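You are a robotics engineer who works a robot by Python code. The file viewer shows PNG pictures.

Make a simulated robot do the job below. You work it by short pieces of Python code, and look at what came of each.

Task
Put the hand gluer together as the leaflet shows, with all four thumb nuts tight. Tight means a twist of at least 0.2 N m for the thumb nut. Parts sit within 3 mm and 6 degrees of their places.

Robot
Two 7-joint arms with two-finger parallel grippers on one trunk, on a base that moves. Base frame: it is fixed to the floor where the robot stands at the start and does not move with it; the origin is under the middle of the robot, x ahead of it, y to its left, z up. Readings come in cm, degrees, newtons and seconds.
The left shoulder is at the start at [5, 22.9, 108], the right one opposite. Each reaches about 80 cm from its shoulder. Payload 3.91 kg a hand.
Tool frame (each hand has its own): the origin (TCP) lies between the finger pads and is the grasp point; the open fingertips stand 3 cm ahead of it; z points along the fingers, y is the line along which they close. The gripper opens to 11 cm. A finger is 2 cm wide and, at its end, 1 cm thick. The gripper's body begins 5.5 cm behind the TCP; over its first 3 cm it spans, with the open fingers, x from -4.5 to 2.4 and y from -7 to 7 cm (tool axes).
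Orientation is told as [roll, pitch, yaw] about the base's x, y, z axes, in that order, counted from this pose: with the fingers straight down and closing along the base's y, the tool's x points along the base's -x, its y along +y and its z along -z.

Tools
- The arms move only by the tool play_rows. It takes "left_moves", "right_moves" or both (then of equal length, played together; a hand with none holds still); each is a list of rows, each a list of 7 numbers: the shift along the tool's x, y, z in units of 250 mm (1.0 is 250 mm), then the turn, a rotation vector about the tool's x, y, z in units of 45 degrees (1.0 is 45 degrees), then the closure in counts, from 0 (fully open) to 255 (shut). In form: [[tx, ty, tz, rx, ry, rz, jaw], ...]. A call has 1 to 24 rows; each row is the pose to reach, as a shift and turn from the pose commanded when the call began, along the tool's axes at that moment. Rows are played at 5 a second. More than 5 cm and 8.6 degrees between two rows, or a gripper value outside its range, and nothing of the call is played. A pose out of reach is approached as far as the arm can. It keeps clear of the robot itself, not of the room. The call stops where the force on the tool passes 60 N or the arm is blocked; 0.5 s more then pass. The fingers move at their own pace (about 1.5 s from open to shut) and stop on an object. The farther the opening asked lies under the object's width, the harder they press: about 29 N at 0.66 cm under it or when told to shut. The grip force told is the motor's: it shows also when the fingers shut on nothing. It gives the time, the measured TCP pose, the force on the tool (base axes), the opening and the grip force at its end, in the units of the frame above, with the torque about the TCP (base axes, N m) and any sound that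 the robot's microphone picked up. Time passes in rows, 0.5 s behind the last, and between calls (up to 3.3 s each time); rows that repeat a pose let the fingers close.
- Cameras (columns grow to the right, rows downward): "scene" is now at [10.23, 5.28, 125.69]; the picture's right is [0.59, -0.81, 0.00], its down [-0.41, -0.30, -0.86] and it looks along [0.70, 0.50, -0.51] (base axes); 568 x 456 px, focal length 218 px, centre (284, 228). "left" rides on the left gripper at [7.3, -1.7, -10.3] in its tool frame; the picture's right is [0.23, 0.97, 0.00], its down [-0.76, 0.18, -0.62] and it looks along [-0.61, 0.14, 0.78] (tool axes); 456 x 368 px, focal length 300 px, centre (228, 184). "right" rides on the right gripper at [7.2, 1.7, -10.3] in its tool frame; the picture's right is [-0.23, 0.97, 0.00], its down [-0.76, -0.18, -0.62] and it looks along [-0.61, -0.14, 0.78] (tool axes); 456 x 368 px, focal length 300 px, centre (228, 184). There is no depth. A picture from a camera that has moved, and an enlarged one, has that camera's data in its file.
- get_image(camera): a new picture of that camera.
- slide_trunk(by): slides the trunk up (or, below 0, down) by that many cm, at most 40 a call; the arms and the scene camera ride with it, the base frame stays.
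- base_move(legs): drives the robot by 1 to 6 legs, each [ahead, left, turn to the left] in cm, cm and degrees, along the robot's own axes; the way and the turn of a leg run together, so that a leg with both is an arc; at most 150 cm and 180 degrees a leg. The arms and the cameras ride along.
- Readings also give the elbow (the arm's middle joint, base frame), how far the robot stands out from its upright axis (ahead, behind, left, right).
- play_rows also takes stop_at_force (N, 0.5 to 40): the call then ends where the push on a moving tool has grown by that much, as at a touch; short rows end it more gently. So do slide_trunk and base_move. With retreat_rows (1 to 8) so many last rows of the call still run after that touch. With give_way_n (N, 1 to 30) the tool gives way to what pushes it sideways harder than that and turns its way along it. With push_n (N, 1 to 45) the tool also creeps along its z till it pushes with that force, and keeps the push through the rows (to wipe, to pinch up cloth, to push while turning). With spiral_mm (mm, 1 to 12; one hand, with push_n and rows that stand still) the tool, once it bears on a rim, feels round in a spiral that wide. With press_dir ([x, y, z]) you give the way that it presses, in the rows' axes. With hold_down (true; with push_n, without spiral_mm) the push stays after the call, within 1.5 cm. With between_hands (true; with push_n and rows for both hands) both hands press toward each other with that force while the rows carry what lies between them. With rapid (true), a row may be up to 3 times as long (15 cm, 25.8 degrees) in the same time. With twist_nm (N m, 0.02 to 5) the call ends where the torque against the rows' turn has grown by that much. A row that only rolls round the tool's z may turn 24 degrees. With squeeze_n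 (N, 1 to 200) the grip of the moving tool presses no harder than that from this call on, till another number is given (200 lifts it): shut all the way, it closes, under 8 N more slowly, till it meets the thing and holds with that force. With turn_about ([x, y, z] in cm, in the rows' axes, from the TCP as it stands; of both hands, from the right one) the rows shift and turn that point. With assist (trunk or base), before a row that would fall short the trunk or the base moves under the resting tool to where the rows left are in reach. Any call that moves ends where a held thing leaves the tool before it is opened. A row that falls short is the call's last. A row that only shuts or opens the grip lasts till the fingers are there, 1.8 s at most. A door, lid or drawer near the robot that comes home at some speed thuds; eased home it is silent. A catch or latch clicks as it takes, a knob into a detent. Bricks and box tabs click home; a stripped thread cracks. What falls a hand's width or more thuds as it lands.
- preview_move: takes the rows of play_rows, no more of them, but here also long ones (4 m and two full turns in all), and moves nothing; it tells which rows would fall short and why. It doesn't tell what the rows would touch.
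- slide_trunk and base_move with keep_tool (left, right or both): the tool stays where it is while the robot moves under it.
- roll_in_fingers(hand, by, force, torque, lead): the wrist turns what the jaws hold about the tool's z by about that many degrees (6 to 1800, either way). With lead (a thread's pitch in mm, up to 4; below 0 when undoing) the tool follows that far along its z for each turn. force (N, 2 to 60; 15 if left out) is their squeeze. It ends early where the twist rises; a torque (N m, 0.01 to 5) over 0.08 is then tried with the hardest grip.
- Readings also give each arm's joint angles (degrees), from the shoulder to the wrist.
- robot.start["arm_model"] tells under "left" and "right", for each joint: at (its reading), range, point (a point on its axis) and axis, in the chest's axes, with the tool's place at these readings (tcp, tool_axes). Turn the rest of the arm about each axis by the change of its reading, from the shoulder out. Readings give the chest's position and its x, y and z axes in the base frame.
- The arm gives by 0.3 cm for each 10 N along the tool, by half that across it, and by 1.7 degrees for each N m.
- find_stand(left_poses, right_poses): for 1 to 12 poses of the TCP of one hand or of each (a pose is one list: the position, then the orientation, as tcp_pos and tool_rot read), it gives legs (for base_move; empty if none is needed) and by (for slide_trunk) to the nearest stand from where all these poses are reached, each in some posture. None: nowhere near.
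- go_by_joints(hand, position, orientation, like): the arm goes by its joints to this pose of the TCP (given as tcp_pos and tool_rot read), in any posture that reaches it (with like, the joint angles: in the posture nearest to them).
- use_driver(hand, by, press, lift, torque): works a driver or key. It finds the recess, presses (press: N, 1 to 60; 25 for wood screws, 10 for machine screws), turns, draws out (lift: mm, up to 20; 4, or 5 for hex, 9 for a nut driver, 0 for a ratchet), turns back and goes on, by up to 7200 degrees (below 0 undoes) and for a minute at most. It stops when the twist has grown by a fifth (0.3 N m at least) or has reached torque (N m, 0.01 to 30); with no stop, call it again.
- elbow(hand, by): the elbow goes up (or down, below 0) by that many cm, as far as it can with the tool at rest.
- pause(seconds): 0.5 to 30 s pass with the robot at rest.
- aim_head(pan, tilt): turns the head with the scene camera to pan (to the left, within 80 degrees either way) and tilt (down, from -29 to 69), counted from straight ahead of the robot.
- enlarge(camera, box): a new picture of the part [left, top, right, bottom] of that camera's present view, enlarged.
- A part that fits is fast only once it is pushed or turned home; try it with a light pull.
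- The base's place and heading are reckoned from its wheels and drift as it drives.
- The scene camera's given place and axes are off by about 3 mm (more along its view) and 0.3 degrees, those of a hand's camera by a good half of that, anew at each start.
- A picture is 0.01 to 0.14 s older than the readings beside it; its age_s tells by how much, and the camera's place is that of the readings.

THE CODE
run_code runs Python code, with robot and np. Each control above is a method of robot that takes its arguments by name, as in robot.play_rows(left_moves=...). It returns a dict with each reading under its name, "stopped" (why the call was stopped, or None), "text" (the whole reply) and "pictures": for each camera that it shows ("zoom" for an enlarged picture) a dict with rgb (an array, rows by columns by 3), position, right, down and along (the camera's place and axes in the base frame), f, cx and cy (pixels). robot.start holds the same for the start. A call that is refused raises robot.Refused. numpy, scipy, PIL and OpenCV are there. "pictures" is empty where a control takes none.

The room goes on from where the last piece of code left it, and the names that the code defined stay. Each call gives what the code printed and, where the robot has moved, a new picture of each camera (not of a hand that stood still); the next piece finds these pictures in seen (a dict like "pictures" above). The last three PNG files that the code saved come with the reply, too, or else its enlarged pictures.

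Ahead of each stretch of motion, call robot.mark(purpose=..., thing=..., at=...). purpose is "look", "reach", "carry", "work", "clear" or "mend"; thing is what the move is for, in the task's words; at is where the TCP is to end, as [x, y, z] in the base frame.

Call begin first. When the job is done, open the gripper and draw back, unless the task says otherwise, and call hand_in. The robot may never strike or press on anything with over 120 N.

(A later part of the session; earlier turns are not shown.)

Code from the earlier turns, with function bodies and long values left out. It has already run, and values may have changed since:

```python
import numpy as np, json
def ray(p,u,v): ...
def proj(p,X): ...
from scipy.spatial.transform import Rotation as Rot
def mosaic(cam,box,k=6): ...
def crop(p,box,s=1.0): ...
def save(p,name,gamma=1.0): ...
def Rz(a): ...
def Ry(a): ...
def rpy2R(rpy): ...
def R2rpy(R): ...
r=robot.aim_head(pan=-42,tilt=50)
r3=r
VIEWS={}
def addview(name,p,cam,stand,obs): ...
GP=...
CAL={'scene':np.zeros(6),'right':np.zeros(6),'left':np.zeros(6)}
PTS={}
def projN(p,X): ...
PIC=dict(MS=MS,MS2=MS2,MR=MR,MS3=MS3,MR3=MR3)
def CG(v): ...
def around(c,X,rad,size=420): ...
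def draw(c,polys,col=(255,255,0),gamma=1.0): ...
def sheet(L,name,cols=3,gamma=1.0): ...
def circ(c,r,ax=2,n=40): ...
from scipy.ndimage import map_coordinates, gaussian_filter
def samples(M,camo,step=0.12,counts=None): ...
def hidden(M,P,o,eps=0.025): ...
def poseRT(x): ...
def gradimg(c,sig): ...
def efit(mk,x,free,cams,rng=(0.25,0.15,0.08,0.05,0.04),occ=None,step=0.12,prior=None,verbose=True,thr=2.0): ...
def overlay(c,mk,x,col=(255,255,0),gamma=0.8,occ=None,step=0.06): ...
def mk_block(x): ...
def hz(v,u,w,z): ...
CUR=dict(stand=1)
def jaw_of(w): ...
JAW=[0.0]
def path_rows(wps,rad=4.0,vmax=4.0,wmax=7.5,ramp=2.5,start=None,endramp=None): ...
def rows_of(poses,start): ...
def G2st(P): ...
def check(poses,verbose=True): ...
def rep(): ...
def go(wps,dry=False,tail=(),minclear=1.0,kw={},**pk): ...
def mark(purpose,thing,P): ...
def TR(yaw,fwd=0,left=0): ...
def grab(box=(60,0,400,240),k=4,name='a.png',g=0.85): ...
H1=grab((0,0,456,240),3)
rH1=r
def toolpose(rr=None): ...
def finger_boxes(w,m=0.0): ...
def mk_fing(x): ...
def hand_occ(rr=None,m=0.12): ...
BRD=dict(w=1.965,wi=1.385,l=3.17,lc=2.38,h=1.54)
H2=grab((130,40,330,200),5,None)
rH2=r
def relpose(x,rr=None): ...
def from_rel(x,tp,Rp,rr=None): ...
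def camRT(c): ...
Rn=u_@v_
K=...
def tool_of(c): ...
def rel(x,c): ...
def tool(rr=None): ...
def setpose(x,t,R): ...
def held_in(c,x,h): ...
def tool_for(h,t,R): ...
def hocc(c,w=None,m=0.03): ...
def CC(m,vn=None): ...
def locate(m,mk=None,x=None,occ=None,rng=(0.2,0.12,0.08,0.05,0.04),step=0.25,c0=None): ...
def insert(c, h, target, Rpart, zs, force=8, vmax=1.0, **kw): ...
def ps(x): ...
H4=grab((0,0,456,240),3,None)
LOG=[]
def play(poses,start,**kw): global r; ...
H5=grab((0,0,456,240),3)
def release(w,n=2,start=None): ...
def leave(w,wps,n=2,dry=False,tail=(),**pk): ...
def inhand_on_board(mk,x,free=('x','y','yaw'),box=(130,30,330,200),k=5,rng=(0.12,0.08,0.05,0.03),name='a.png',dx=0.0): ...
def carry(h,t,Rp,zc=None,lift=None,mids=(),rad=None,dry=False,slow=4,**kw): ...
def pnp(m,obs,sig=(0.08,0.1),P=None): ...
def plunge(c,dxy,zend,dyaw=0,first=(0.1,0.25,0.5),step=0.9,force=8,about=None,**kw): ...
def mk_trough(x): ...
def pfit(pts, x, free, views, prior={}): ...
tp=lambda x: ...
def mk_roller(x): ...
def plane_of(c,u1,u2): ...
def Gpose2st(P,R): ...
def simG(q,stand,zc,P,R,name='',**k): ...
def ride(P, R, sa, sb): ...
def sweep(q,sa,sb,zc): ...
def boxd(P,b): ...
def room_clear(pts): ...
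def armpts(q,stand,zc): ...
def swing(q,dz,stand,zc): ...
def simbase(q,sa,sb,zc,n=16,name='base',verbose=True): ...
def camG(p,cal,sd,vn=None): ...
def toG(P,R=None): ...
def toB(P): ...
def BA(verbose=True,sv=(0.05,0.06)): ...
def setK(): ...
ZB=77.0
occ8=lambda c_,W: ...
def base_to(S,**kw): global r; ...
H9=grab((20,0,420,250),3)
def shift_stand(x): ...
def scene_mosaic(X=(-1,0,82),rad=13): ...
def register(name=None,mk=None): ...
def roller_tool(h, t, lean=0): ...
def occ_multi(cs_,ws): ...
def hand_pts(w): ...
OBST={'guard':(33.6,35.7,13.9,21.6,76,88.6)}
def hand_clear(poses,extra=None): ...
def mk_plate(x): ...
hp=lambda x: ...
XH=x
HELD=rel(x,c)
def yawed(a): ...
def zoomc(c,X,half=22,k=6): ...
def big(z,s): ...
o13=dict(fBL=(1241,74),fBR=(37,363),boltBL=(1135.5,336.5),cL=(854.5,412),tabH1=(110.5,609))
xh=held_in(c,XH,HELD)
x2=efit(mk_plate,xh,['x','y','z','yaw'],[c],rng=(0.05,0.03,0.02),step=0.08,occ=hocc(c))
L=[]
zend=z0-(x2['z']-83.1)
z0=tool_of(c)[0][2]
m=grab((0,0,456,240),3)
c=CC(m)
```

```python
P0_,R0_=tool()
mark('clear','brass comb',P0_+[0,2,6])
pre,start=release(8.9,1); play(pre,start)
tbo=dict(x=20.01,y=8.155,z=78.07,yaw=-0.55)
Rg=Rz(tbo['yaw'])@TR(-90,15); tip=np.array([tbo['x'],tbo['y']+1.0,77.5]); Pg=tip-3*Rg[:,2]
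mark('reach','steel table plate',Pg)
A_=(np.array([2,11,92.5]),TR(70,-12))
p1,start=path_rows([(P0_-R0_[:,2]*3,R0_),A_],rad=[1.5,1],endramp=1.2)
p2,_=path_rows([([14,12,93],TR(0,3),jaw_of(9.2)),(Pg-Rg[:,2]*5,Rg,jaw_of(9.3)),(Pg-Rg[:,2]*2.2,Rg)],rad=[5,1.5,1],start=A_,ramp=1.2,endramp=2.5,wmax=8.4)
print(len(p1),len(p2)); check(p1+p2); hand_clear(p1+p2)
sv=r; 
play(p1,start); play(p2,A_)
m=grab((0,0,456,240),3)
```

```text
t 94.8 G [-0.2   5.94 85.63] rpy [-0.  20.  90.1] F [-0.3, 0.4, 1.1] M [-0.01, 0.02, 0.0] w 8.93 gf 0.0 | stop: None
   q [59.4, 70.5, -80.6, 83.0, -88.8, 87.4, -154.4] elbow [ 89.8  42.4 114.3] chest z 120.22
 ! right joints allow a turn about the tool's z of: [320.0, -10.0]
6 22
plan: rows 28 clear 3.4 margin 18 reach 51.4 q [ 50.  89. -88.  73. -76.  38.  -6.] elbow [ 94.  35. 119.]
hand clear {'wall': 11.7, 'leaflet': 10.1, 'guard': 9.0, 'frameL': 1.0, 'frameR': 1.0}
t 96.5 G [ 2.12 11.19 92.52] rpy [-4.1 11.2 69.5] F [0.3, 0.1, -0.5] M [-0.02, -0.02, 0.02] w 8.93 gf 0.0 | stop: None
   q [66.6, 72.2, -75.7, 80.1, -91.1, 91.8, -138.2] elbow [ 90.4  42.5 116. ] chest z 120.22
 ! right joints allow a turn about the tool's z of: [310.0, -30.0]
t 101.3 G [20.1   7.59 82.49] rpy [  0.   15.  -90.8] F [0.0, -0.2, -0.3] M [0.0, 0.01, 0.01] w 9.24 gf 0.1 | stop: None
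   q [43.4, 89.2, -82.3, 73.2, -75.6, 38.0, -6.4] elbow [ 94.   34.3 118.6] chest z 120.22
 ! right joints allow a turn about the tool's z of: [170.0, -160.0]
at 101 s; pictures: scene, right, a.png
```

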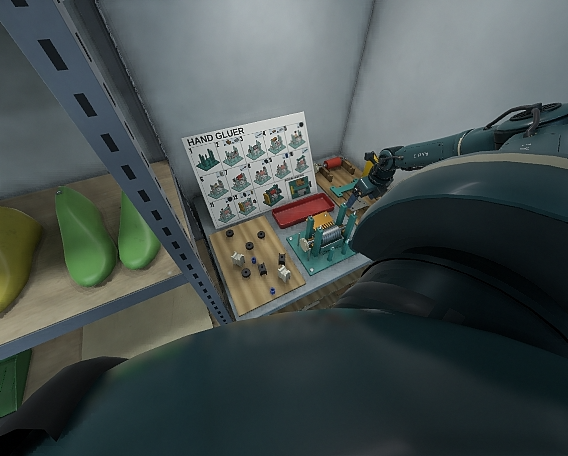

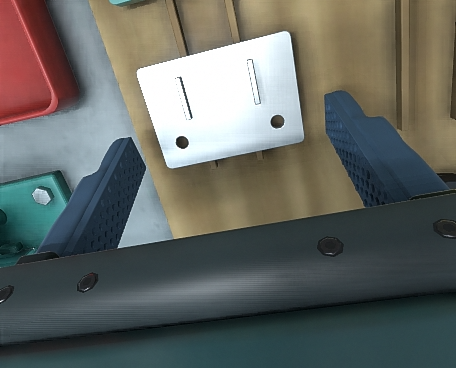

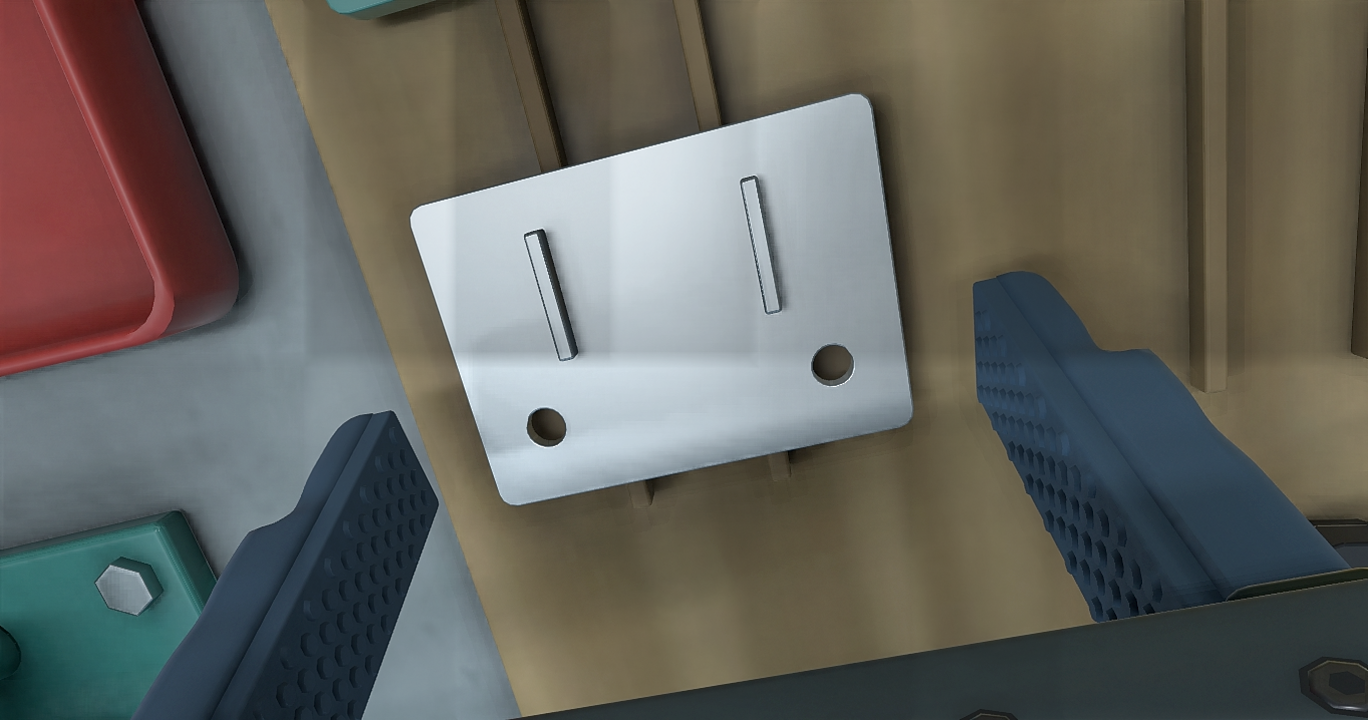

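```python
o14=dict(tabH1=(546.5,427),tabH2=(833,365),boltBR=(124,587))
c=pnp(m,o14); addview('H14',m,'right',CUR['stand'],o14); PIC['H14']=m
go([(Pg,Rg,jaw_of(8.9))],vmax=1.0,start=tool_of(c),tail=[jaw_of(7.0)])
m=grab((60,0,400,220),4,None); c=CC(m)
PT=dict(a=3.985,b0=1.39,b1=4.2,rh=0.37)
P,R=tool_of(c); x=dict(PT,**tbo); x['x']=P[0]+0.01
x=efit(mk_plate,x,['x','y','z','yaw'],[c],rng=(0.25,0.15,0.08,0.04,0.02),step=0.08,occ=hocc(c))
x=efit(mk_plate,x,['x','y','z','yaw','b1'],[c],rng=(0.05,0.03,0.02),step=0.08,occ=hocc(c))
XH=x; HELD=rel(x,c); print(HELD[0],Rot.from_matrix(HELD[1]).as_euler('xyz',degrees=True))
save(crop(overlay(c,mk_plate,x,(255,0,0)),[250,80,1100,800],1),'a.png')
P0_,R0_=tool(); Pt,Rt=tool_for(HELD,[0,-5.8,GP['zs']+0.4+0.55],Rz(0)); print(Pt,R2rpy(Rt))
wps=[(P0_+[0,0,3],R0_),([17,-9,89],Rt),([0.5,-9,90],Rt),(Pt+[0,0,2.2],Rt),(Pt+[0,0,1.0],Rt)]
poses,start=path_rows(wps,rad=[1.5,6,3,1,1]); poses+=[(Pt+[0,0,d],Rt,JAW[0]) for d in (0.55,0.25,0.1,0)]
ex=[HELD[0]+HELD[1]@np.array(p_) for p_ in [(a_,b_,-0.4) for a_ in (-4,-2,0,2,4) for b_ in (-1.4,1,3,4.2)]]
OBST['studT']=(2.3,3.1,-6.2,-5.4,76,84.1)
check(poses); hand_clear(poses,ex); hand_clear(poses[:-5],ex)
```

```text
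pnp [-0.02 -0.11 -0.1   0.02  0.   -0.12] {'tabH1': [-0.4, -0.5], 'tabH2': [0.2, -0.2], 'boltBR': [0.2, 0.7]}
plan: rows 6 clear 3.8 margin 58 reach 52.6 q [ 43.  85. -83.  69. -74.  37.  -8.] elbow [ 94.  36. 117.]
t 103.1 G [20.1   8.53 80.5 ] rpy [  0.1  15.2 -90.8] F [-0.5, -0.7, 0.9] M [-0.03, -0.03, 0.0] w 7.9 gf 25.2 | stop: None
   q [42.4, 85.2, -82.5, 68.4, -74.3, 36.8, -8.2] elbow [ 93.4  35.7 116.9] chest z 120.22
 ! right joints allow a turn about the tool's z of: [180.0, -160.0]
{'x': 20.11, 'y': 8.15, 'z': 78.201, 'yaw': -0.362} n 320 med 0.31
{'x': 20.108, 'y': 8.133, 'z': 78.169, 'yaw': -0.381, 'b1': 4.218} n 325 med 0.17
[-0.99250639  0.01084119  2.14264817] [164.84719895  -0.22283772  89.6377637 ]
[-1.28994196e-02 -5.40202069e+00  8.73142535e+01] [  0.12473704  15.15389978 -90.37528341]
plan: rows 16 clear 2.9 margin 6 reach 52.3 q [  43.  104.  -86.  132. -129.   44.   62.] elbow [ 95.  29. 124.]
hand clear {'wall': 12.0, 'leaflet': 24.9, 'guard': 8.9, 'frameL': 0.8, 'frameR': 0.8, 'studT': 0.4}
hand clear {'wall': 12.0, 'leaflet': 25.7, 'guard': 8.9, 'frameL': 0.8, 'frameR': 0.9, 'studT': 1.9}
at 103 s; pictures: scene, right, a.png
```

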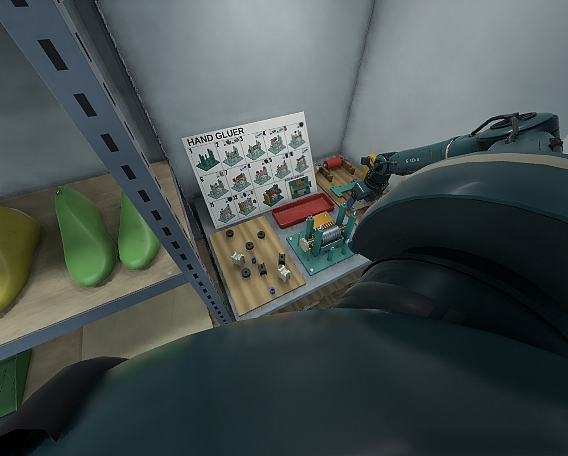

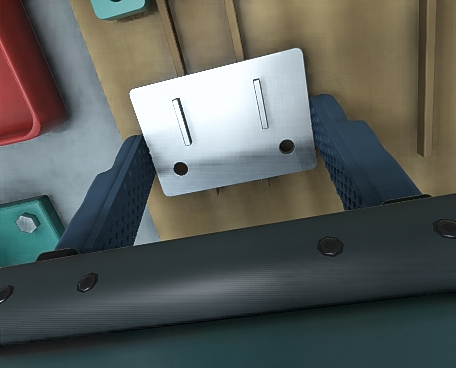

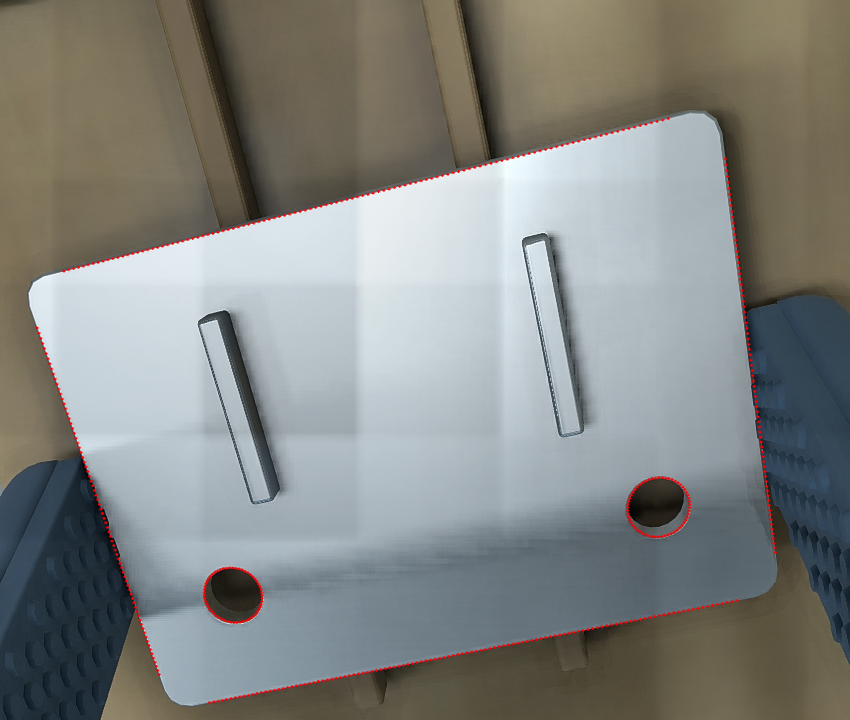

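```python
print(robot.preview_move(right_moves=rows_of(poses,start))['text'])
mark('carry','steel table plate',Pt-[0,0,1.6])
play(poses,start)
m=grab((0,0,456,240),3)
```

```text
every row is in reach
t 106.6 G [-3.00e-02 -5.43e+00  8.72e+01] rpy [  0.1  14.8 -90.4] F [0.1, 0.0, 0.0] M [0.02, -0.02, 0.01] w 7.9 gf 25.0 | stop: None
   q [43.6, 104.5, -86.1, 131.9, -128.7, 44.4, 61.3] elbow [ 94.9  28.7 124.4] chest z 120.18
 ! right joints allow a turn about the tool's z of: [110.0, -290.0]
at 107 s; pictures: scene, right, a.png
```

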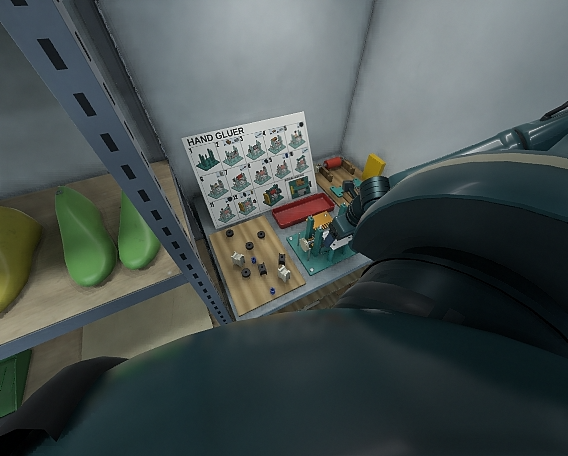

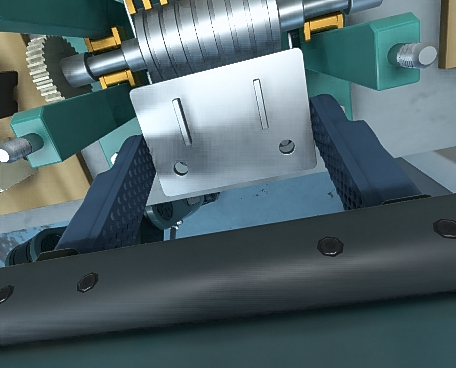

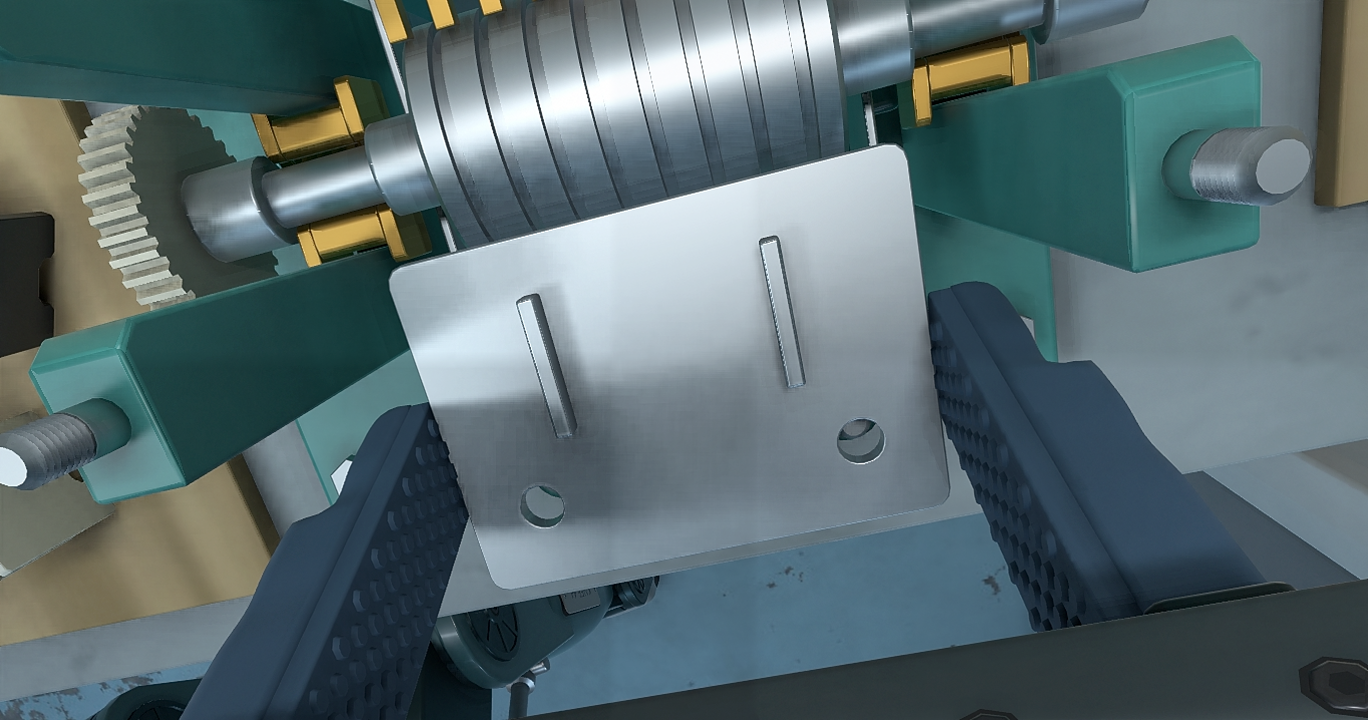

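```python
def occ_with(c,*items):
    f0=hocc(c,m=0.2)
    def f(c_,W):
        H=f0(c_,W)
        for M,x in items:
            R,t=poseRT(x); H|=hidden(M,(W-t)@R,R.T@(c_['position']-t),0)
        return H
    return f
ROLL=(dict(occc=[((0,0,0),0,2.1,-3.5,3.5),((0,0,0),0,0.85,-8.4,8.4),((0,0,0),0,2.15,-9.3,-8.2)]),dict(z=81.4))
STAT=[ROLL,(dict(occ=[(-4.35,4.35,-2.95,2.95,77,80.45),(-4.05,4.05,1.5,7.25,82.85,83.4),(-6.85,-4.75,-1.65,1.65,79.8,81.5),(4.75,6.85,-1.65,1.65,79.8,81.5)]),{})]
c=pnp(m,dict(fFL=(8,467),fFR=(1283,166))); xh=held_in(c,XH,HELD); print(ps(xh))
c2=locate(m,c0=c,occ=occ_with(c,(dict(occ=[(-4.1,4.1,-1.5,4.3,-0.45,0.05)]),xh),*STAT),rng=(0.08,0.05,0.04),step=0.1); print(ps(held_in(c2,XH,HELD)))
x2=efit(mk_plate,xh,['x','y','z','yaw'],[c],rng=(0.05,0.03,0.02),step=0.08,occ=hocc(c))
L=[]
for n,rt in (('tR',0.2),('tL',0.17)):
    z=big(zoomc(c,PTS[n]+[0,-0.2,0],14),3.5); L.append(draw(overlay(z,mk_plate,x2,gamma=0.75),[circ(PTS[n],rt),circ(PTS[n]-[0,0,0.25],0.3)],(255,0,0)))
sheet(L,'a.png',2)
```

```text
pnp [ 0.02  0.   -0.04  0.01 -0.02  0.1 ] {'fFL': [-0.1, -0.2], 'fFR': [0.1, 0.2]}
{'x': 0.003, 'y': -5.834, 'z': 84.912, 'rx': -0.324, 'ry': -0.004, 'yaw': -0.092}
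{'x': -0.012, 'y': 0.001, 'z': 84.962, 'rx': 0.002, 'ry': -0.234, 'yaw': 0.077} n 669 med 0.54
{'x': 0.007, 'y': -5.835, 'z': 84.95, 'rx': -0.327, 'ry': 0.23, 'yaw': -0.168}
{'x': -0.007, 'y': -5.835, 'z': 84.902, 'yaw': -0.096} n 325 med 0.39
at 107 s; pictures: a.png
```

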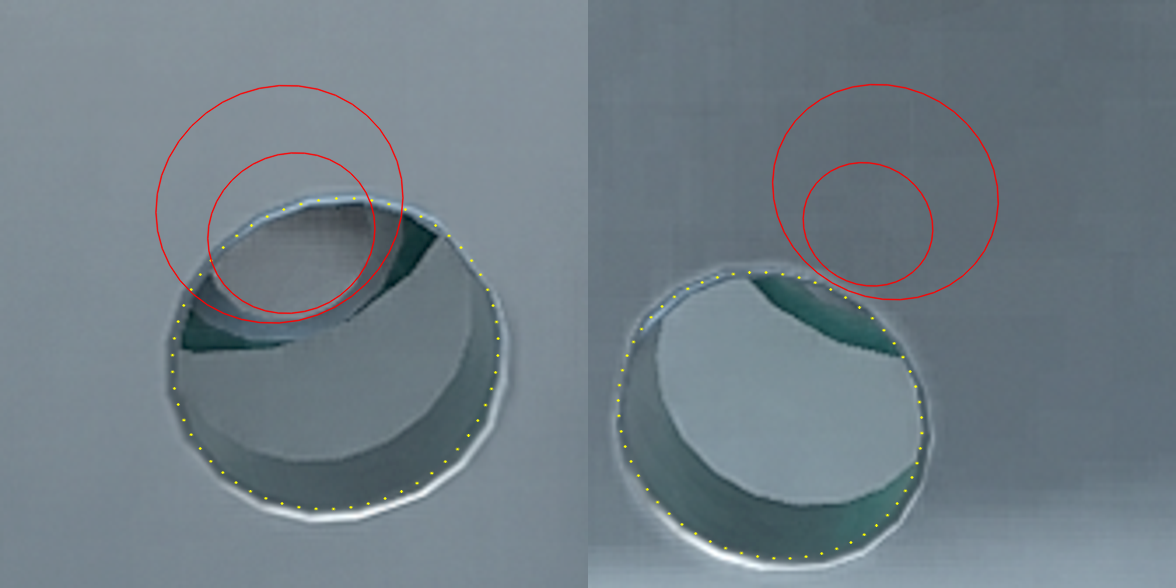

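```python
z0=tool_of(c)[0][2]; zend=z0-(x2['z']-83.1)
plunge(c,(0.01,0.025),zend,dyaw=0.1,about=[x2['x'],x2['y'],0],first=(0.1,0.3,0.6),step=0.3,force=7)
m=grab((0,0,456,240),3); print(ps(held_in(CC(m),XH,HELD)))
```

```text
plan: rows 8 clear 2.9 margin 12 reach 29.5 q [  43.  102.  -88.  130. -133.   43.   64.] elbow [ 95.  30. 123.]
t 108.6 G [-0.   -5.58 85.6 ] rpy [  0.2  14.9 -90.3] F [0.6, 0.2, 2.6] M [0.0, 0.01, -0.01] w 7.9 gf 25.1 | stop: None
   q [42.6, 102.1, -87.9, 129.9, -132.2, 43.0, 63.7] elbow [ 95.   29.6 124. ] chest z 120.19
 ! right joints allow a turn about the tool's z of: [110.0, -290.0]
{'x': 0.014, 'y': -5.983, 'z': 83.277, 'rx': -0.231, 'ry': -0.037, 'yaw': 0.06}
at 109 s; pictures: scene, right, a.png
```

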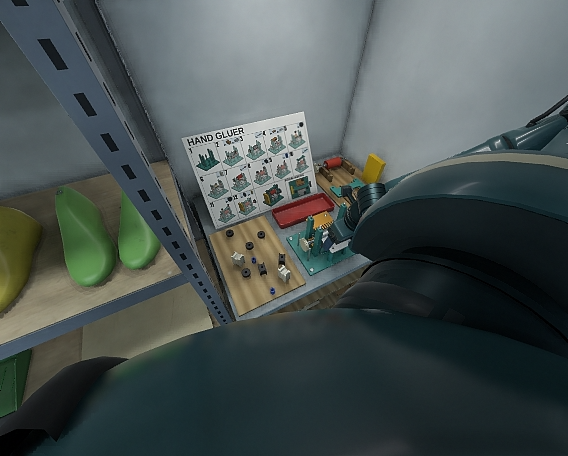

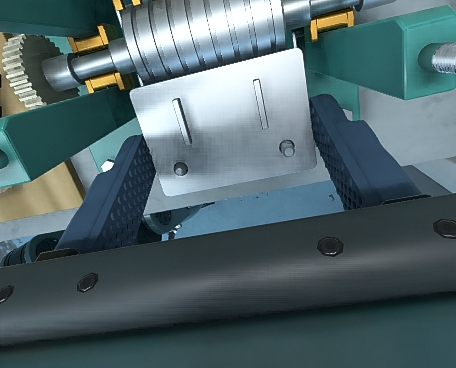

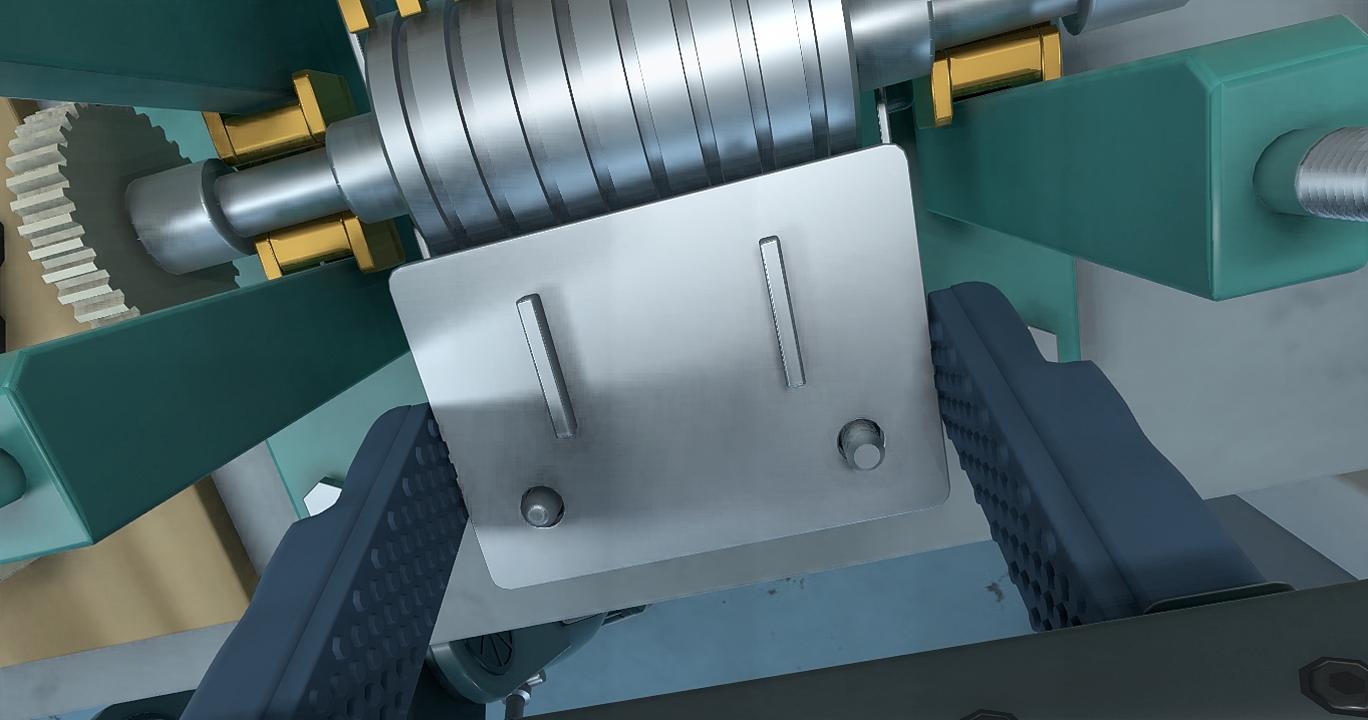

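```python
RS=[robot.start,r3,rH1,rH2]+[l['after'] for l in LOG]+[l['before'] for l in LOG]
pics=[robot.start['pictures']['right'],H1,H2,H4,H5,H9,m]+[VIEWS[v]['p'] for v in VIEWS if VIEWS[v]['cam']=='right']
S_=[];RR=[]
for p_ in pics:
    best_=None
    for rr in RS:
        Rt=rpy2R(rr['right_tool_rot']); o=Rt.T@(p_['position']-np.array(rr['right_tcp_pos'])); d=np.linalg.norm(o-[7.3,1.7,-10.4])+np.linalg.norm(Rt.T@p_['along']-Rn[:,2])*30
        if best_ is None or d<best_[0]: best_=(d,o,Rt.T@np.c_[p_['right'],p_['down'],p_['along']])
    if best_[0]<0.55: S_.append(best_[1]); RR.append(best_[2])
S_=np.array(S_); print(len(S_),S_.mean(0).round(3),S_.std(0).round(3)); Rm=Rot.from_matrix(np.array(RR)).mean(); print(np.degrees((Rm*Rot.from_matrix(Rn).inv()).as_rotvec()).round(3))
BA()
```

```text
16 [  7.284   1.691 -10.395] [0.092 0.06  0.085]
[0.041 0.052 0.021]
{'zb': 90.526, 'zp': 83.596, 'zs': 84.032, 'zg': 83.535, 'zbolt': 77.416}
stand 0 [ 8.6839e+01  4.2736e+01 -1.0193e+01  6.5000e-02] [0.054 0.061 0.097 0.122]
stand 1 [ 8.6708e+01  4.2425e+01 -1.0435e+01  7.3000e-02] [0.033 0.032 0.084 0.12 ]
stand 3 [ 8.6869e+01  4.2367e+01 -1.0584e+01  7.3000e-02] [0.031 0.03  0.09  0.121]
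cal scene [-0.137 -0.354  0.025 -0.135  0.107 -0.36 ] [0.083 0.094 0.111 0.061 0.075 0.074]
cal right [ 0.022  0.083  0.183 -0.002 -0.037  0.258] [0.029 0.066 0.104 0.039 0.053 0.069]
MS rms 0.52 [ 0.   -0.    0.03  0.01 -0.   -0.03] {}
MR rms 0.61 [-0.01  0.02 -0.06  0.04 -0.03 -0.  ] {}
MS2 rms 0.47 [-0.01 -0.01 -0.01  0.02  0.01 -0.  ] {}
MS3 rms 0.57 [ 0.    0.   -0.02 -0.03 -0.01  0.02] {}
MR3 rms 0.52 [-0.03 -0.01 -0.04 -0.02 -0.06  0.01] {}
H3 rms 0.58 [ 0.03 -0.    0.04 -0.04  0.11 -0.01] {}
H6 rms 0.70 [ 0.04  0.    0.04  0.02 -0.02  0.06] {'fBR': [-0.6, -2.1]}
H7 rms 0.62 [ 0.03  0.01  0.03 -0.01  0.04 -0.03] {}
H8 rms 0.23 [-0.03  0.    0.02 -0.   -0.02 -0.02] {}
H10 rms 0.59 [-0.05  0.01  0.01 -0.1  -0.04  0.05] {}
H11 rms 0.85 [-0.02  0.02 -0.06  0.04  0.02 -0.01] {}
H12 rms 0.12 [ 0.03 -0.01 -0.01  0.01  0.01  0.01] {}
H13 rms 0.52 [ 0.03  0.    0.05  0.04 -0.01  0.01] {}
H14 rms 0.42 [-0.   -0.04 -0.01  0.01  0.01 -0.03] {}
at 109 s; pictures: none, as the robot has not moved
```

```python
NOMO=np.array([7.26,1.70,-10.36])
def setK():
    K['R']=Rn@Rot.from_rotvec(np.radians(CAL['right'][3:])).as_matrix(); K['o']=NOMO+Rn@CAL['right'][:3]
    sv=CUR['stand']; CUR['stand']=1; c=CC(H2); CUR['stand']=sv; P,R=tool_of(c); t=P+R@[-0.25,0,3.5]
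    x=efit(mk_block,dict(BRD,x=t[0],y=t[1],z=ZB,yaw=-25.1),['x','y','yaw'],[c],rng=(0.12,0.08,0.05,0.03),occ=hocc(c,1.95))
    y=rel(x,c)[0]; print('block in hand',y); K['o'][1]-=y[1]; print(K['o'])
setK()
ct=dict(PIC['H14'],position=K['o'],right=K['R'][:,0],down=K['R'][:,1],along=K['R'][:,2])
def onplane(c,u,v,ax,val): d=ray(c,u,v); return c['position']+d*(val-c['position'][ax])/d[ax]
for w in (4.62,4.7):
    print(w,[onplane(ct,*uv,1,s*w).round(2) for uv,s in (((393,411),-1),((440,503),-1),((973,283),1),((977,400),1))])
print([onplane(ct,*uv,2,3).round(2) for uv,s in (((393,411),-1),((440,503),-1),((973,283),1),((977,400),1))])
def mk_nut(x): return dict(cyl=[((0,0,0),2,x['R'],x['h']-x['hk'],x['h'])],rings=[((0,0,x['h']+0.001),2,x['rh'])])
NUT=dict(R=1.28,h=1.72,hk=1.0,rh=0.3,z=ZB)
cs=[CG(v) for v in ('MS','MS2','MS3','MR','MR3','H3')]
NUTS={}
for n in 'ABCD':
    NUTS[n]=efit(mk_nut,dict(NUT,x=PTS['nut'+n][0],y=PTS['nut'+n][1]),['x','y','R','h','hk'],cs,rng=(0.15,0.1,0.06,0.04),step=0.1,occ=occ_multi(cs,[0,0,0,11,11,1.95]))
sheet([overlay(around(cs[5],PTS['nutA'],2,400),mk_nut,NUTS['A']),overlay(around(cs[0],PTS['nutA'],2,400),mk_nut,NUTS['A']),around(dict(cs[0]),PTS['nutA'],2,400)],'a.png',3,0.7)
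```

```text
{'x': -15.655, 'y': 17.37, 'yaw': -24.873} n 101 med 0.69
block in hand [-0.30455369  0.0219531   3.52325176]
[  7.08060346   1.65915371 -10.2685318 ]
4.62 [array([ 1.  , -4.62,  2.66]), array([-0.92, -4.62,  2.7 ]), array([1.1 , 4.62, 2.47]), array([-0.9 ,  4.62,  2.5 ])]
4.7 [array([ 0.92, -4.7 ,  2.83]), array([-1.02, -4.7 ,  2.87]), array([0.94, 4.7 , 2.81]), array([-1.12,  4.7 ,  2.84])]
[array([ 0.84, -4.78,  3.  ]), array([-1.1 , -4.77,  3.  ]), array([0.85, 4.74, 3.  ]), array([-1.22,  4.74,  3.  ])]
{'x': -17.946, 'y': 11.84, 'R': 1.266, 'h': 1.661, 'hk': 0.956} n 1376 med 0.70
{'x': -23.058, 'y': 9.438, 'R': 1.263, 'h': 1.654, 'hk': 0.962} n 1374 med 0.69
{'x': -27.032, 'y': 17.199, 'R': 1.253, 'h': 1.637, 'hk': 0.953} n 959 med 0.57
{'x': -27.489, 'y': 0.905, 'R': 1.265, 'h': 1.616, 'hk': 0.961} n 1018 med 0.63
at 109 s; pictures: a.png
```

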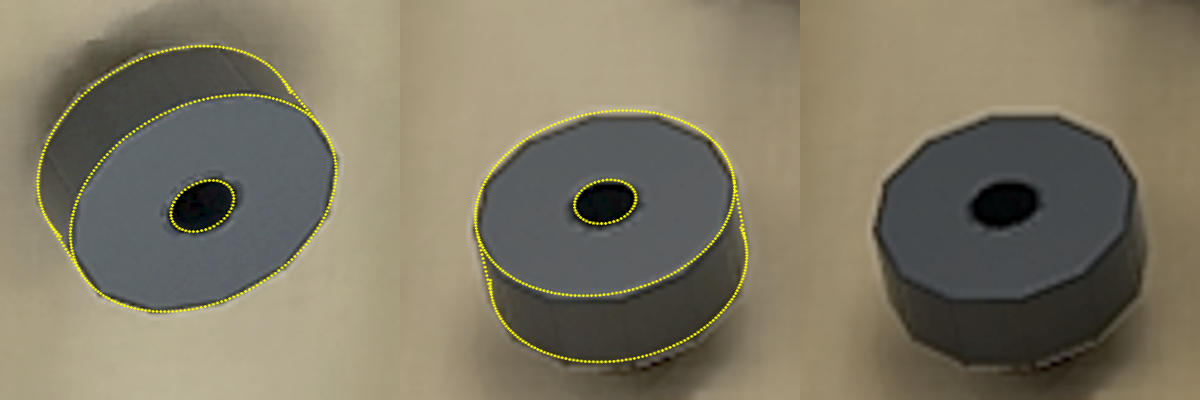

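```python
K['o'][0]=7.11
P0_,R0_=tool()
mark('clear','steel table plate',P0_+[0,-1.5,6])
pre,start=release(8.9,1); play(pre,start)
NUT=dict(R=1.27,h=1.7,hk=0.98,rh=0.31,z=ZB)
nA=dict(NUT,x=PTS['nutA'][0],y=PTS['nutA'][1])
Rg=TR(-90); Pg=np.array([nA['x'],nA['y'],ZB+0.8+3])
mark('reach','first thumb nut',Pg)
wps=[(P0_-R0_[:,2]*4,R0_),([-6,-7.5,96],TR(-90,10),jaw_of(6)),([-17.5,3,93],TR(-90,2),jaw_of(4)),(Pg+[0,0,6],Rg,jaw_of(3.6)),(Pg+[0,0,2.6],Rg)]
poses,start=path_rows(wps,rad=[2,4,5,2,1],endramp=1.5); poses+=[(Pg+[0,0,d],Rg,poses[-1][2]) for d in (2.1,1.8,1.7)]
check(poses); hand_clear(poses)
```

```text
t 109.2 G [ 0.   -5.53 85.54] rpy [  0.1  14.8 -90.3] F [-0.3, 0.1, 0.1] M [-0.02, 0.0, 0.0] w 8.91 gf 0.0 | stop: None
   q [42.6, 102.0, -88.0, 129.9, -132.5, 42.9, 63.9] elbow [ 95.1  29.6 123.4] chest z 120.17
 ! right joints allow a turn about the tool's z of: [110.0, -290.0]
plan: rows 15 clear 2.9 margin 0 reach 46.5 q [  52.   50.  -70.   89. -113.   80.   51.] elbow [ 82.  48. 108.]
hand clear {'wall': 31.9, 'leaflet': 7.6, 'guard': 33.3, 'frameL': 0.8, 'frameR': 0.8, 'studT': 1.3}
at 109 s; pictures: scene, right
```

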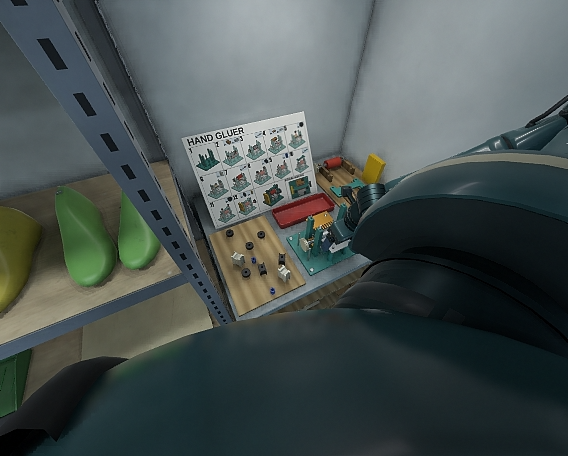

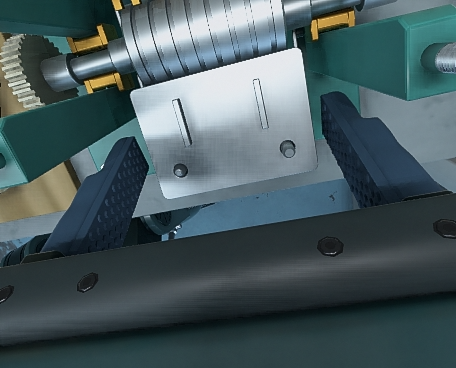

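```python
wps=[(P0_+[0,-0.5,3],TR(-90,12)),([-1,-5.2,95.5],TR(-90,2),jaw_of(7)),([-17.5,6,94.5],TR(-90,0),jaw_of(4)),(Pg+[0,0,6],Rg,jaw_of(3.6)),(Pg+[0,0,2.6],Rg)]
poses,start=path_rows(wps,rad=[1,2.5,5,2,1],endramp=1.5); poses+=[(Pg+[0,0,d],Rg,poses[-1][2]) for d in (2.1,1.8,1.7)]
c_=check(poses); hc=hand_clear(poses)
if c_[1]>2 and hc['frameL']>0.6:
    play(poses,start)
    m=grab((130,20,330,180),5,None); c=CC(m)
    x=efit(mk_nut,nA,['x','y','z'],[c],rng=(0.25,0.15,0.08,0.05),step=0.08,occ=hocc(c),prior=dict(z=0.03)); save(overlay(c,mk_nut,x),'a.png')
```

```text
plan: rows 15 clear 2.9 margin 11 reach 46.5 q [  51.   50.  -68.   89. -114.   81.   51.] elbow [ 82.  47. 107.]
hand clear {'wall': 31.9, 'leaflet': 7.6, 'guard': 33.2, 'frameL': 0.7, 'frameR': 0.8, 'studT': 1.3}
t 112.6 G [-18.01  11.76  82.4 ] rpy [ -0.2   0.3 -89.9] F [0.2, 0.4, -0.2] M [0.01, -0.02, -0.03] w 3.64 gf 0.0 | stop: None
   q [52.6, 50.1, -70.1, 88.3, -113.1, 79.5, 50.7] elbow [ 82.3  47.3 107.4] chest z 120.02
 ! right joints allow a turn about the tool's z of: [150.0, -220.0]
{'x': -17.977, 'y': 11.633, 'z': 76.959} n 283 med 0.92
at 113 s; pictures: scene, right, a.png
```

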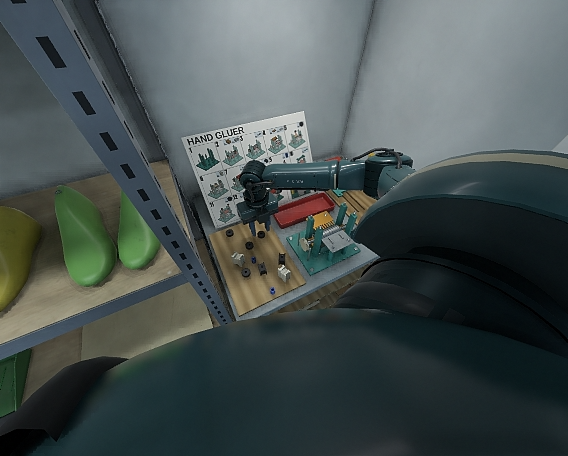

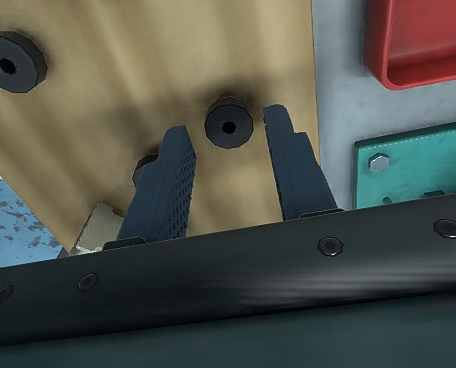

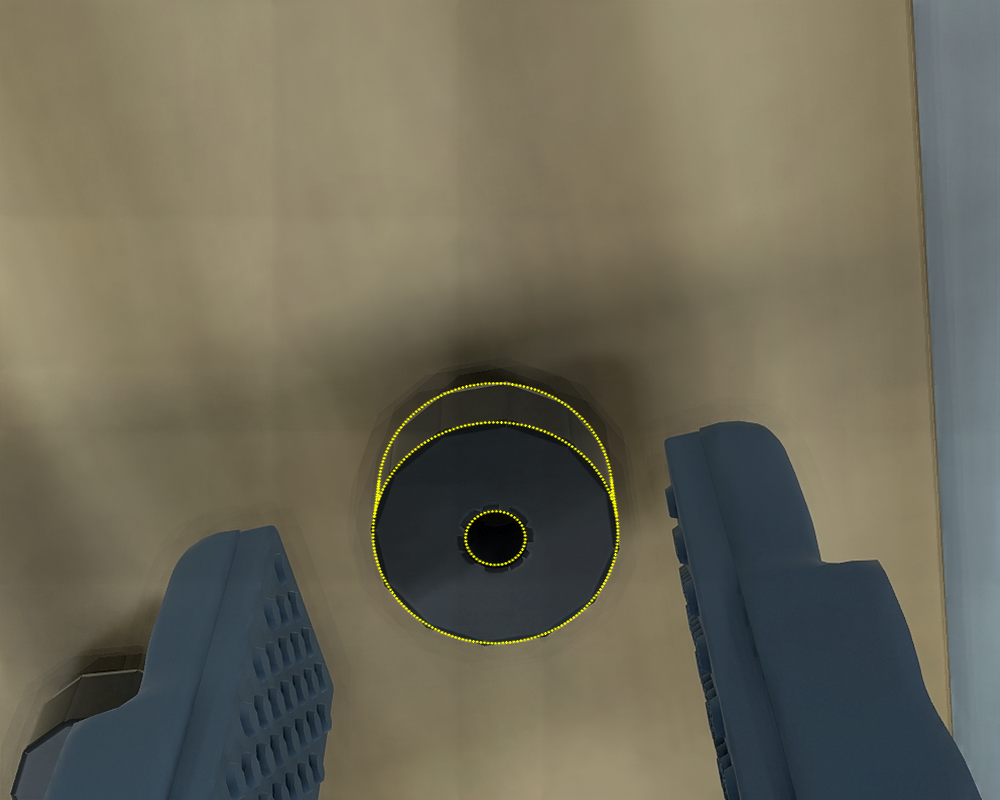

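```python
def mk_nut(x):
    a=np.radians(np.arange(13)*30+15); R=x['R']; h=x['h']; h0=h-x['hk']
    top=[(R*np.cos(t),R*np.sin(t),h) for t in a]; bot=[(R*np.cos(t),R*np.sin(t),h0) for t in a]
    return dict(edges=[top,bot],occc=[((0,0,0),2,R*0.965,h0,h)],rings=[((0,0,h+0.001),2,x['rh'])])
def fit_nut(x,c,free=('x','y','z','yaw'),rng=(0.08,0.05,0.03),**k):
    best_=None
    for y0 in (0,10,20):
        y=efit(mk_nut,dict(x,yaw=x.get('yaw',0)+y0),list(free),[c],rng=rng,step=0.06,occ=hocc(c),verbose=False,**k)
        R,t=poseRT(y); P,Tn,_=samples(mk_nut(y),R.T@(c['position']-t),0.06); W=P@R.T+t; vis=~hidden(mk_nut(y),P,R.T@(c['position']-t))&~hocc(c)(c,W); u=projN(c,W[vis])-0.5
        g=gradimg(c,1.0).sum(2); gm=np.hypot(*np.gradient(g)); sc=np.sqrt(map_coordinates(gm,[u[:,1],u[:,0]],order=1)).mean()
        if best_ is None or sc>best_[0]: best_=(sc,y)
    print({k_:round(float(best_[1][k_]),3) for k_ in free}); return best_[1]
m2=grab((0,0,456,240),3,None)
cp=pnp(m2,dict(nutA=(687.5,383),boltBL=(1131,487),nutC=(25,199)))
cz=dict(cp,rgb=m['rgb'],f=m['f'],cx=m['cx'],cy=m['cy'])
x=fit_nut(dict(nA,R=1.3,rh=0.34,x=PTS['nutA'][0],y=PTS['nutA'][1],z=ZB),cz,('x','y','yaw','R','h','hk','rh'))
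save(crop(overlay(cz,mk_nut,x,gamma=0.6),[330,330,670,680],2.5),'a.png'); print(tool_of(cz)[0])
```

```text
pnp [ 0.01 -0.05 -0.27 -0.01  0.16  0.1 ] {'nutA': [-3.4, -0.9], 'boltBL': [1.0, 0.9], 'nutC': [0.2, 0.0]}
{'x': -17.882, 'y': 11.769, 'yaw': 26.706, 'R': 1.311, 'h': 1.769, 'hk': 0.987, 'rh': 0.338}
[-17.91367117  11.95029572  82.58730906]
at 113 s; pictures: a.png
```

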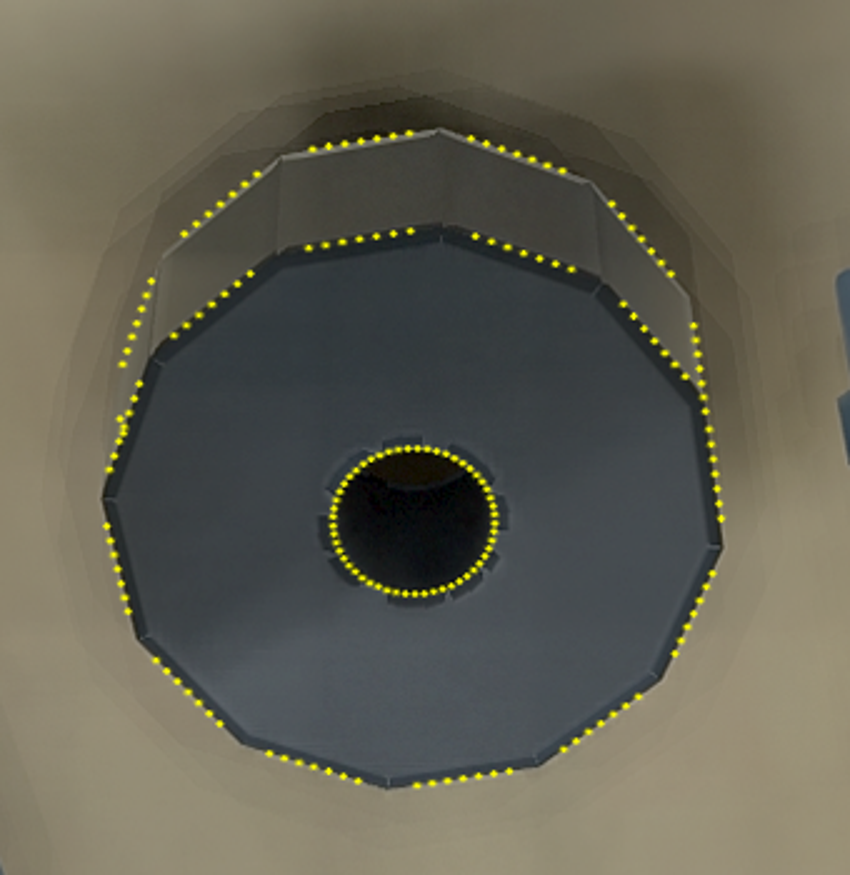

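```python
NUT=dict(R=1.3,h=1.72,hk=0.99,rh=0.335,z=ZB)
P,R=tool_of(c); Rg=TR(-93.3); Pg=P+[0.03,-0.13,-1.63]
poses=[(np.r_[Pg[:2],P[2]-d],Rg,jaw_of(w)) for d,w in ((0.2,3.6),(0.6,3.5),(1.1,3.4),(1.5,3.3),(1.63,3.2))]+[(Pg,Rg,jaw_of(1.6))]
play(poses,(P,R))
m=grab((130,20,330,180),5,None); c=CC(m); P,R=tool_of(c)
x=fit_nut(dict(NUT,x=P[0],y=P[1],z=P[2]-3.8,yaw=-13),c,rng=(0.15,0.08,0.05,0.03)); XH=x; HELD=rel(x,c); print(HELD[0])
save(crop(overlay(c,mk_nut,x,gamma=0.6,occ=hocc(c)),[300,330,720,750],2),'a.png')
```

```text
t 114.3 G [-18.06  11.68  80.89] rpy [  0.3  -0.  -93.4] F [0.1, 0.6, -0.2] M [0.01, 0.0, -0.02] w 2.51 gf 26.5 | stop: None
   q [51.2, 49.0, -70.4, 86.6, -114.2, 78.3, 53.6] elbow [ 82.1  47.5 107.1] chest z 120.02
 ! right joints allow a turn about the tool's z of: [120.0, -230.0]
{'x': -18.041, 'y': 11.656, 'z': 77.028, 'yaw': -3.37}
[-1.60626343e-02  9.50885098e-04  3.86547790e+00]
at 114 s; pictures: scene, right, a.png
```

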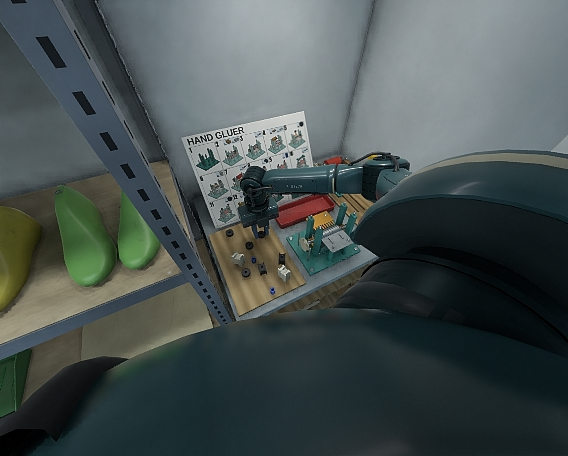

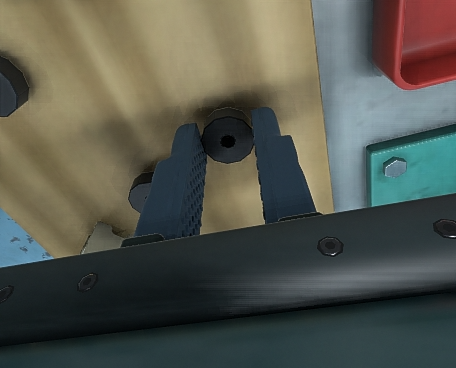

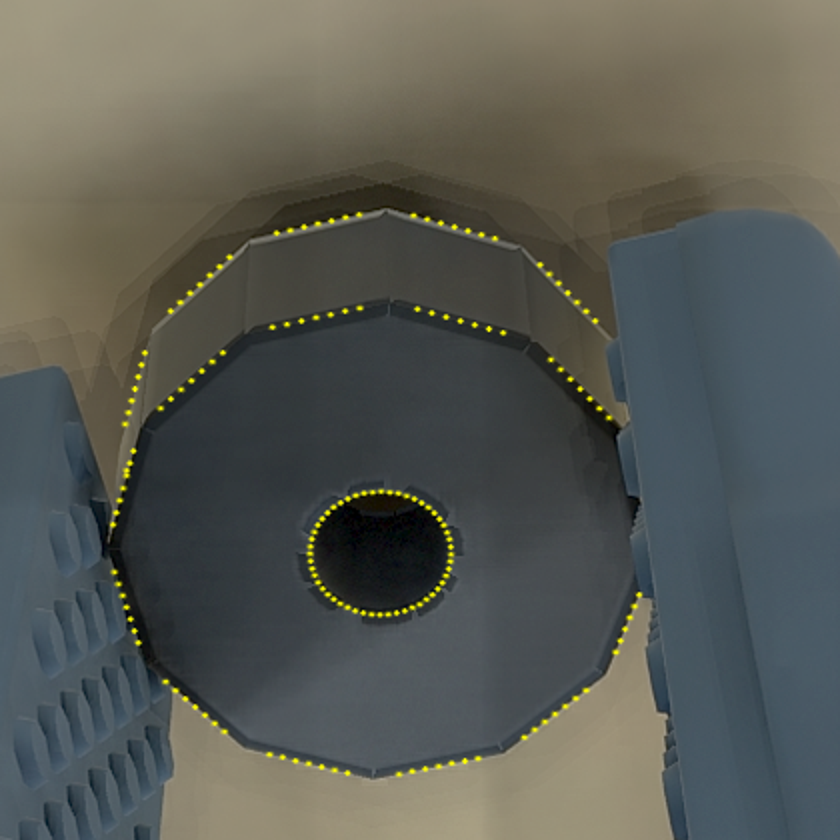

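```python
mark('carry','first thumb nut',[2.7,-5.8,87.8])
HELD=(HELD[0],R.T@Rz(-3.37)); 
def carry_to(Pt,Rt,zc,mids=(),lift=None,ex=None,rad=None,ease=(0.55,0.25,0.08,0),dry=False):
    P0_,R0_=tool()
    w=[(np.r_[P0_[:2],zc if lift is None else P0_[2]+lift],R0_)]+list(mids)+[(np.r_[Pt[:2],zc],Rt),(Pt+[0,0,1.0],Rt)]
    poses,start=path_rows(w,rad=rad or [5]+[5]*len(mids)+[min(3,(zc-Pt[2]-1)*0.5),1],endramp=2); poses+=[(Pt+[0,0,d],Rt,JAW[0]) for d in ease]
    c_=check(poses); hand_clear(poses[:-len(ease)-1],ex); print('target',Pt.round(2),R2rpy(Rt).round(1))
    if dry: return poses
    assert c_ is not None and c_[0]>1 and c_[1]>0
    return play(poses,start)
Rt=TR(-90); Pt=np.array([2.7,-5.8,GP['zs']+0.6])-Rt@HELD[0]
exn=[HELD[0]+[a_,b_,z_] for a_,b_,z_ in ((0,0,0),(1.3,0,-0.7),(-1.3,0,-0.7))]
carry_to(Pt,Rt,97,ex=exn)
m=grab((0,0,456,240),3)
```

```text
plan: rows 18 clear 3.0 margin 16 reach 46.6 q [  46.  104.  -80.  124. -101.   57.   38.] elbow [ 95.  29. 124.]
hand clear {'wall': 29.4, 'leaflet': 7.4, 'guard': 31.3, 'frameL': 2.1, 'frameR': 1.6, 'studT': 2.5}
target [ 2.7  -5.78 88.5 ] [  0.   0. -90.]
t 118.1 G [ 2.93 -5.79 88.37] rpy [ -0.3   0.1 -89.6] F [-0.1, 0.3, -0.4] M [0.04, -0.02, 0.02] w 2.51 gf 26.4 | stop: None
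   q [46.8, 103.2, -81.9, 122.4, -101.3, 56.2, 37.5] elbow [ 95.1  28.8 124.3] chest z 120.78
 ! right joints allow a turn about the tool's z of: [130.0, -210.0]
at 118 s; pictures: scene, right, a.png
```

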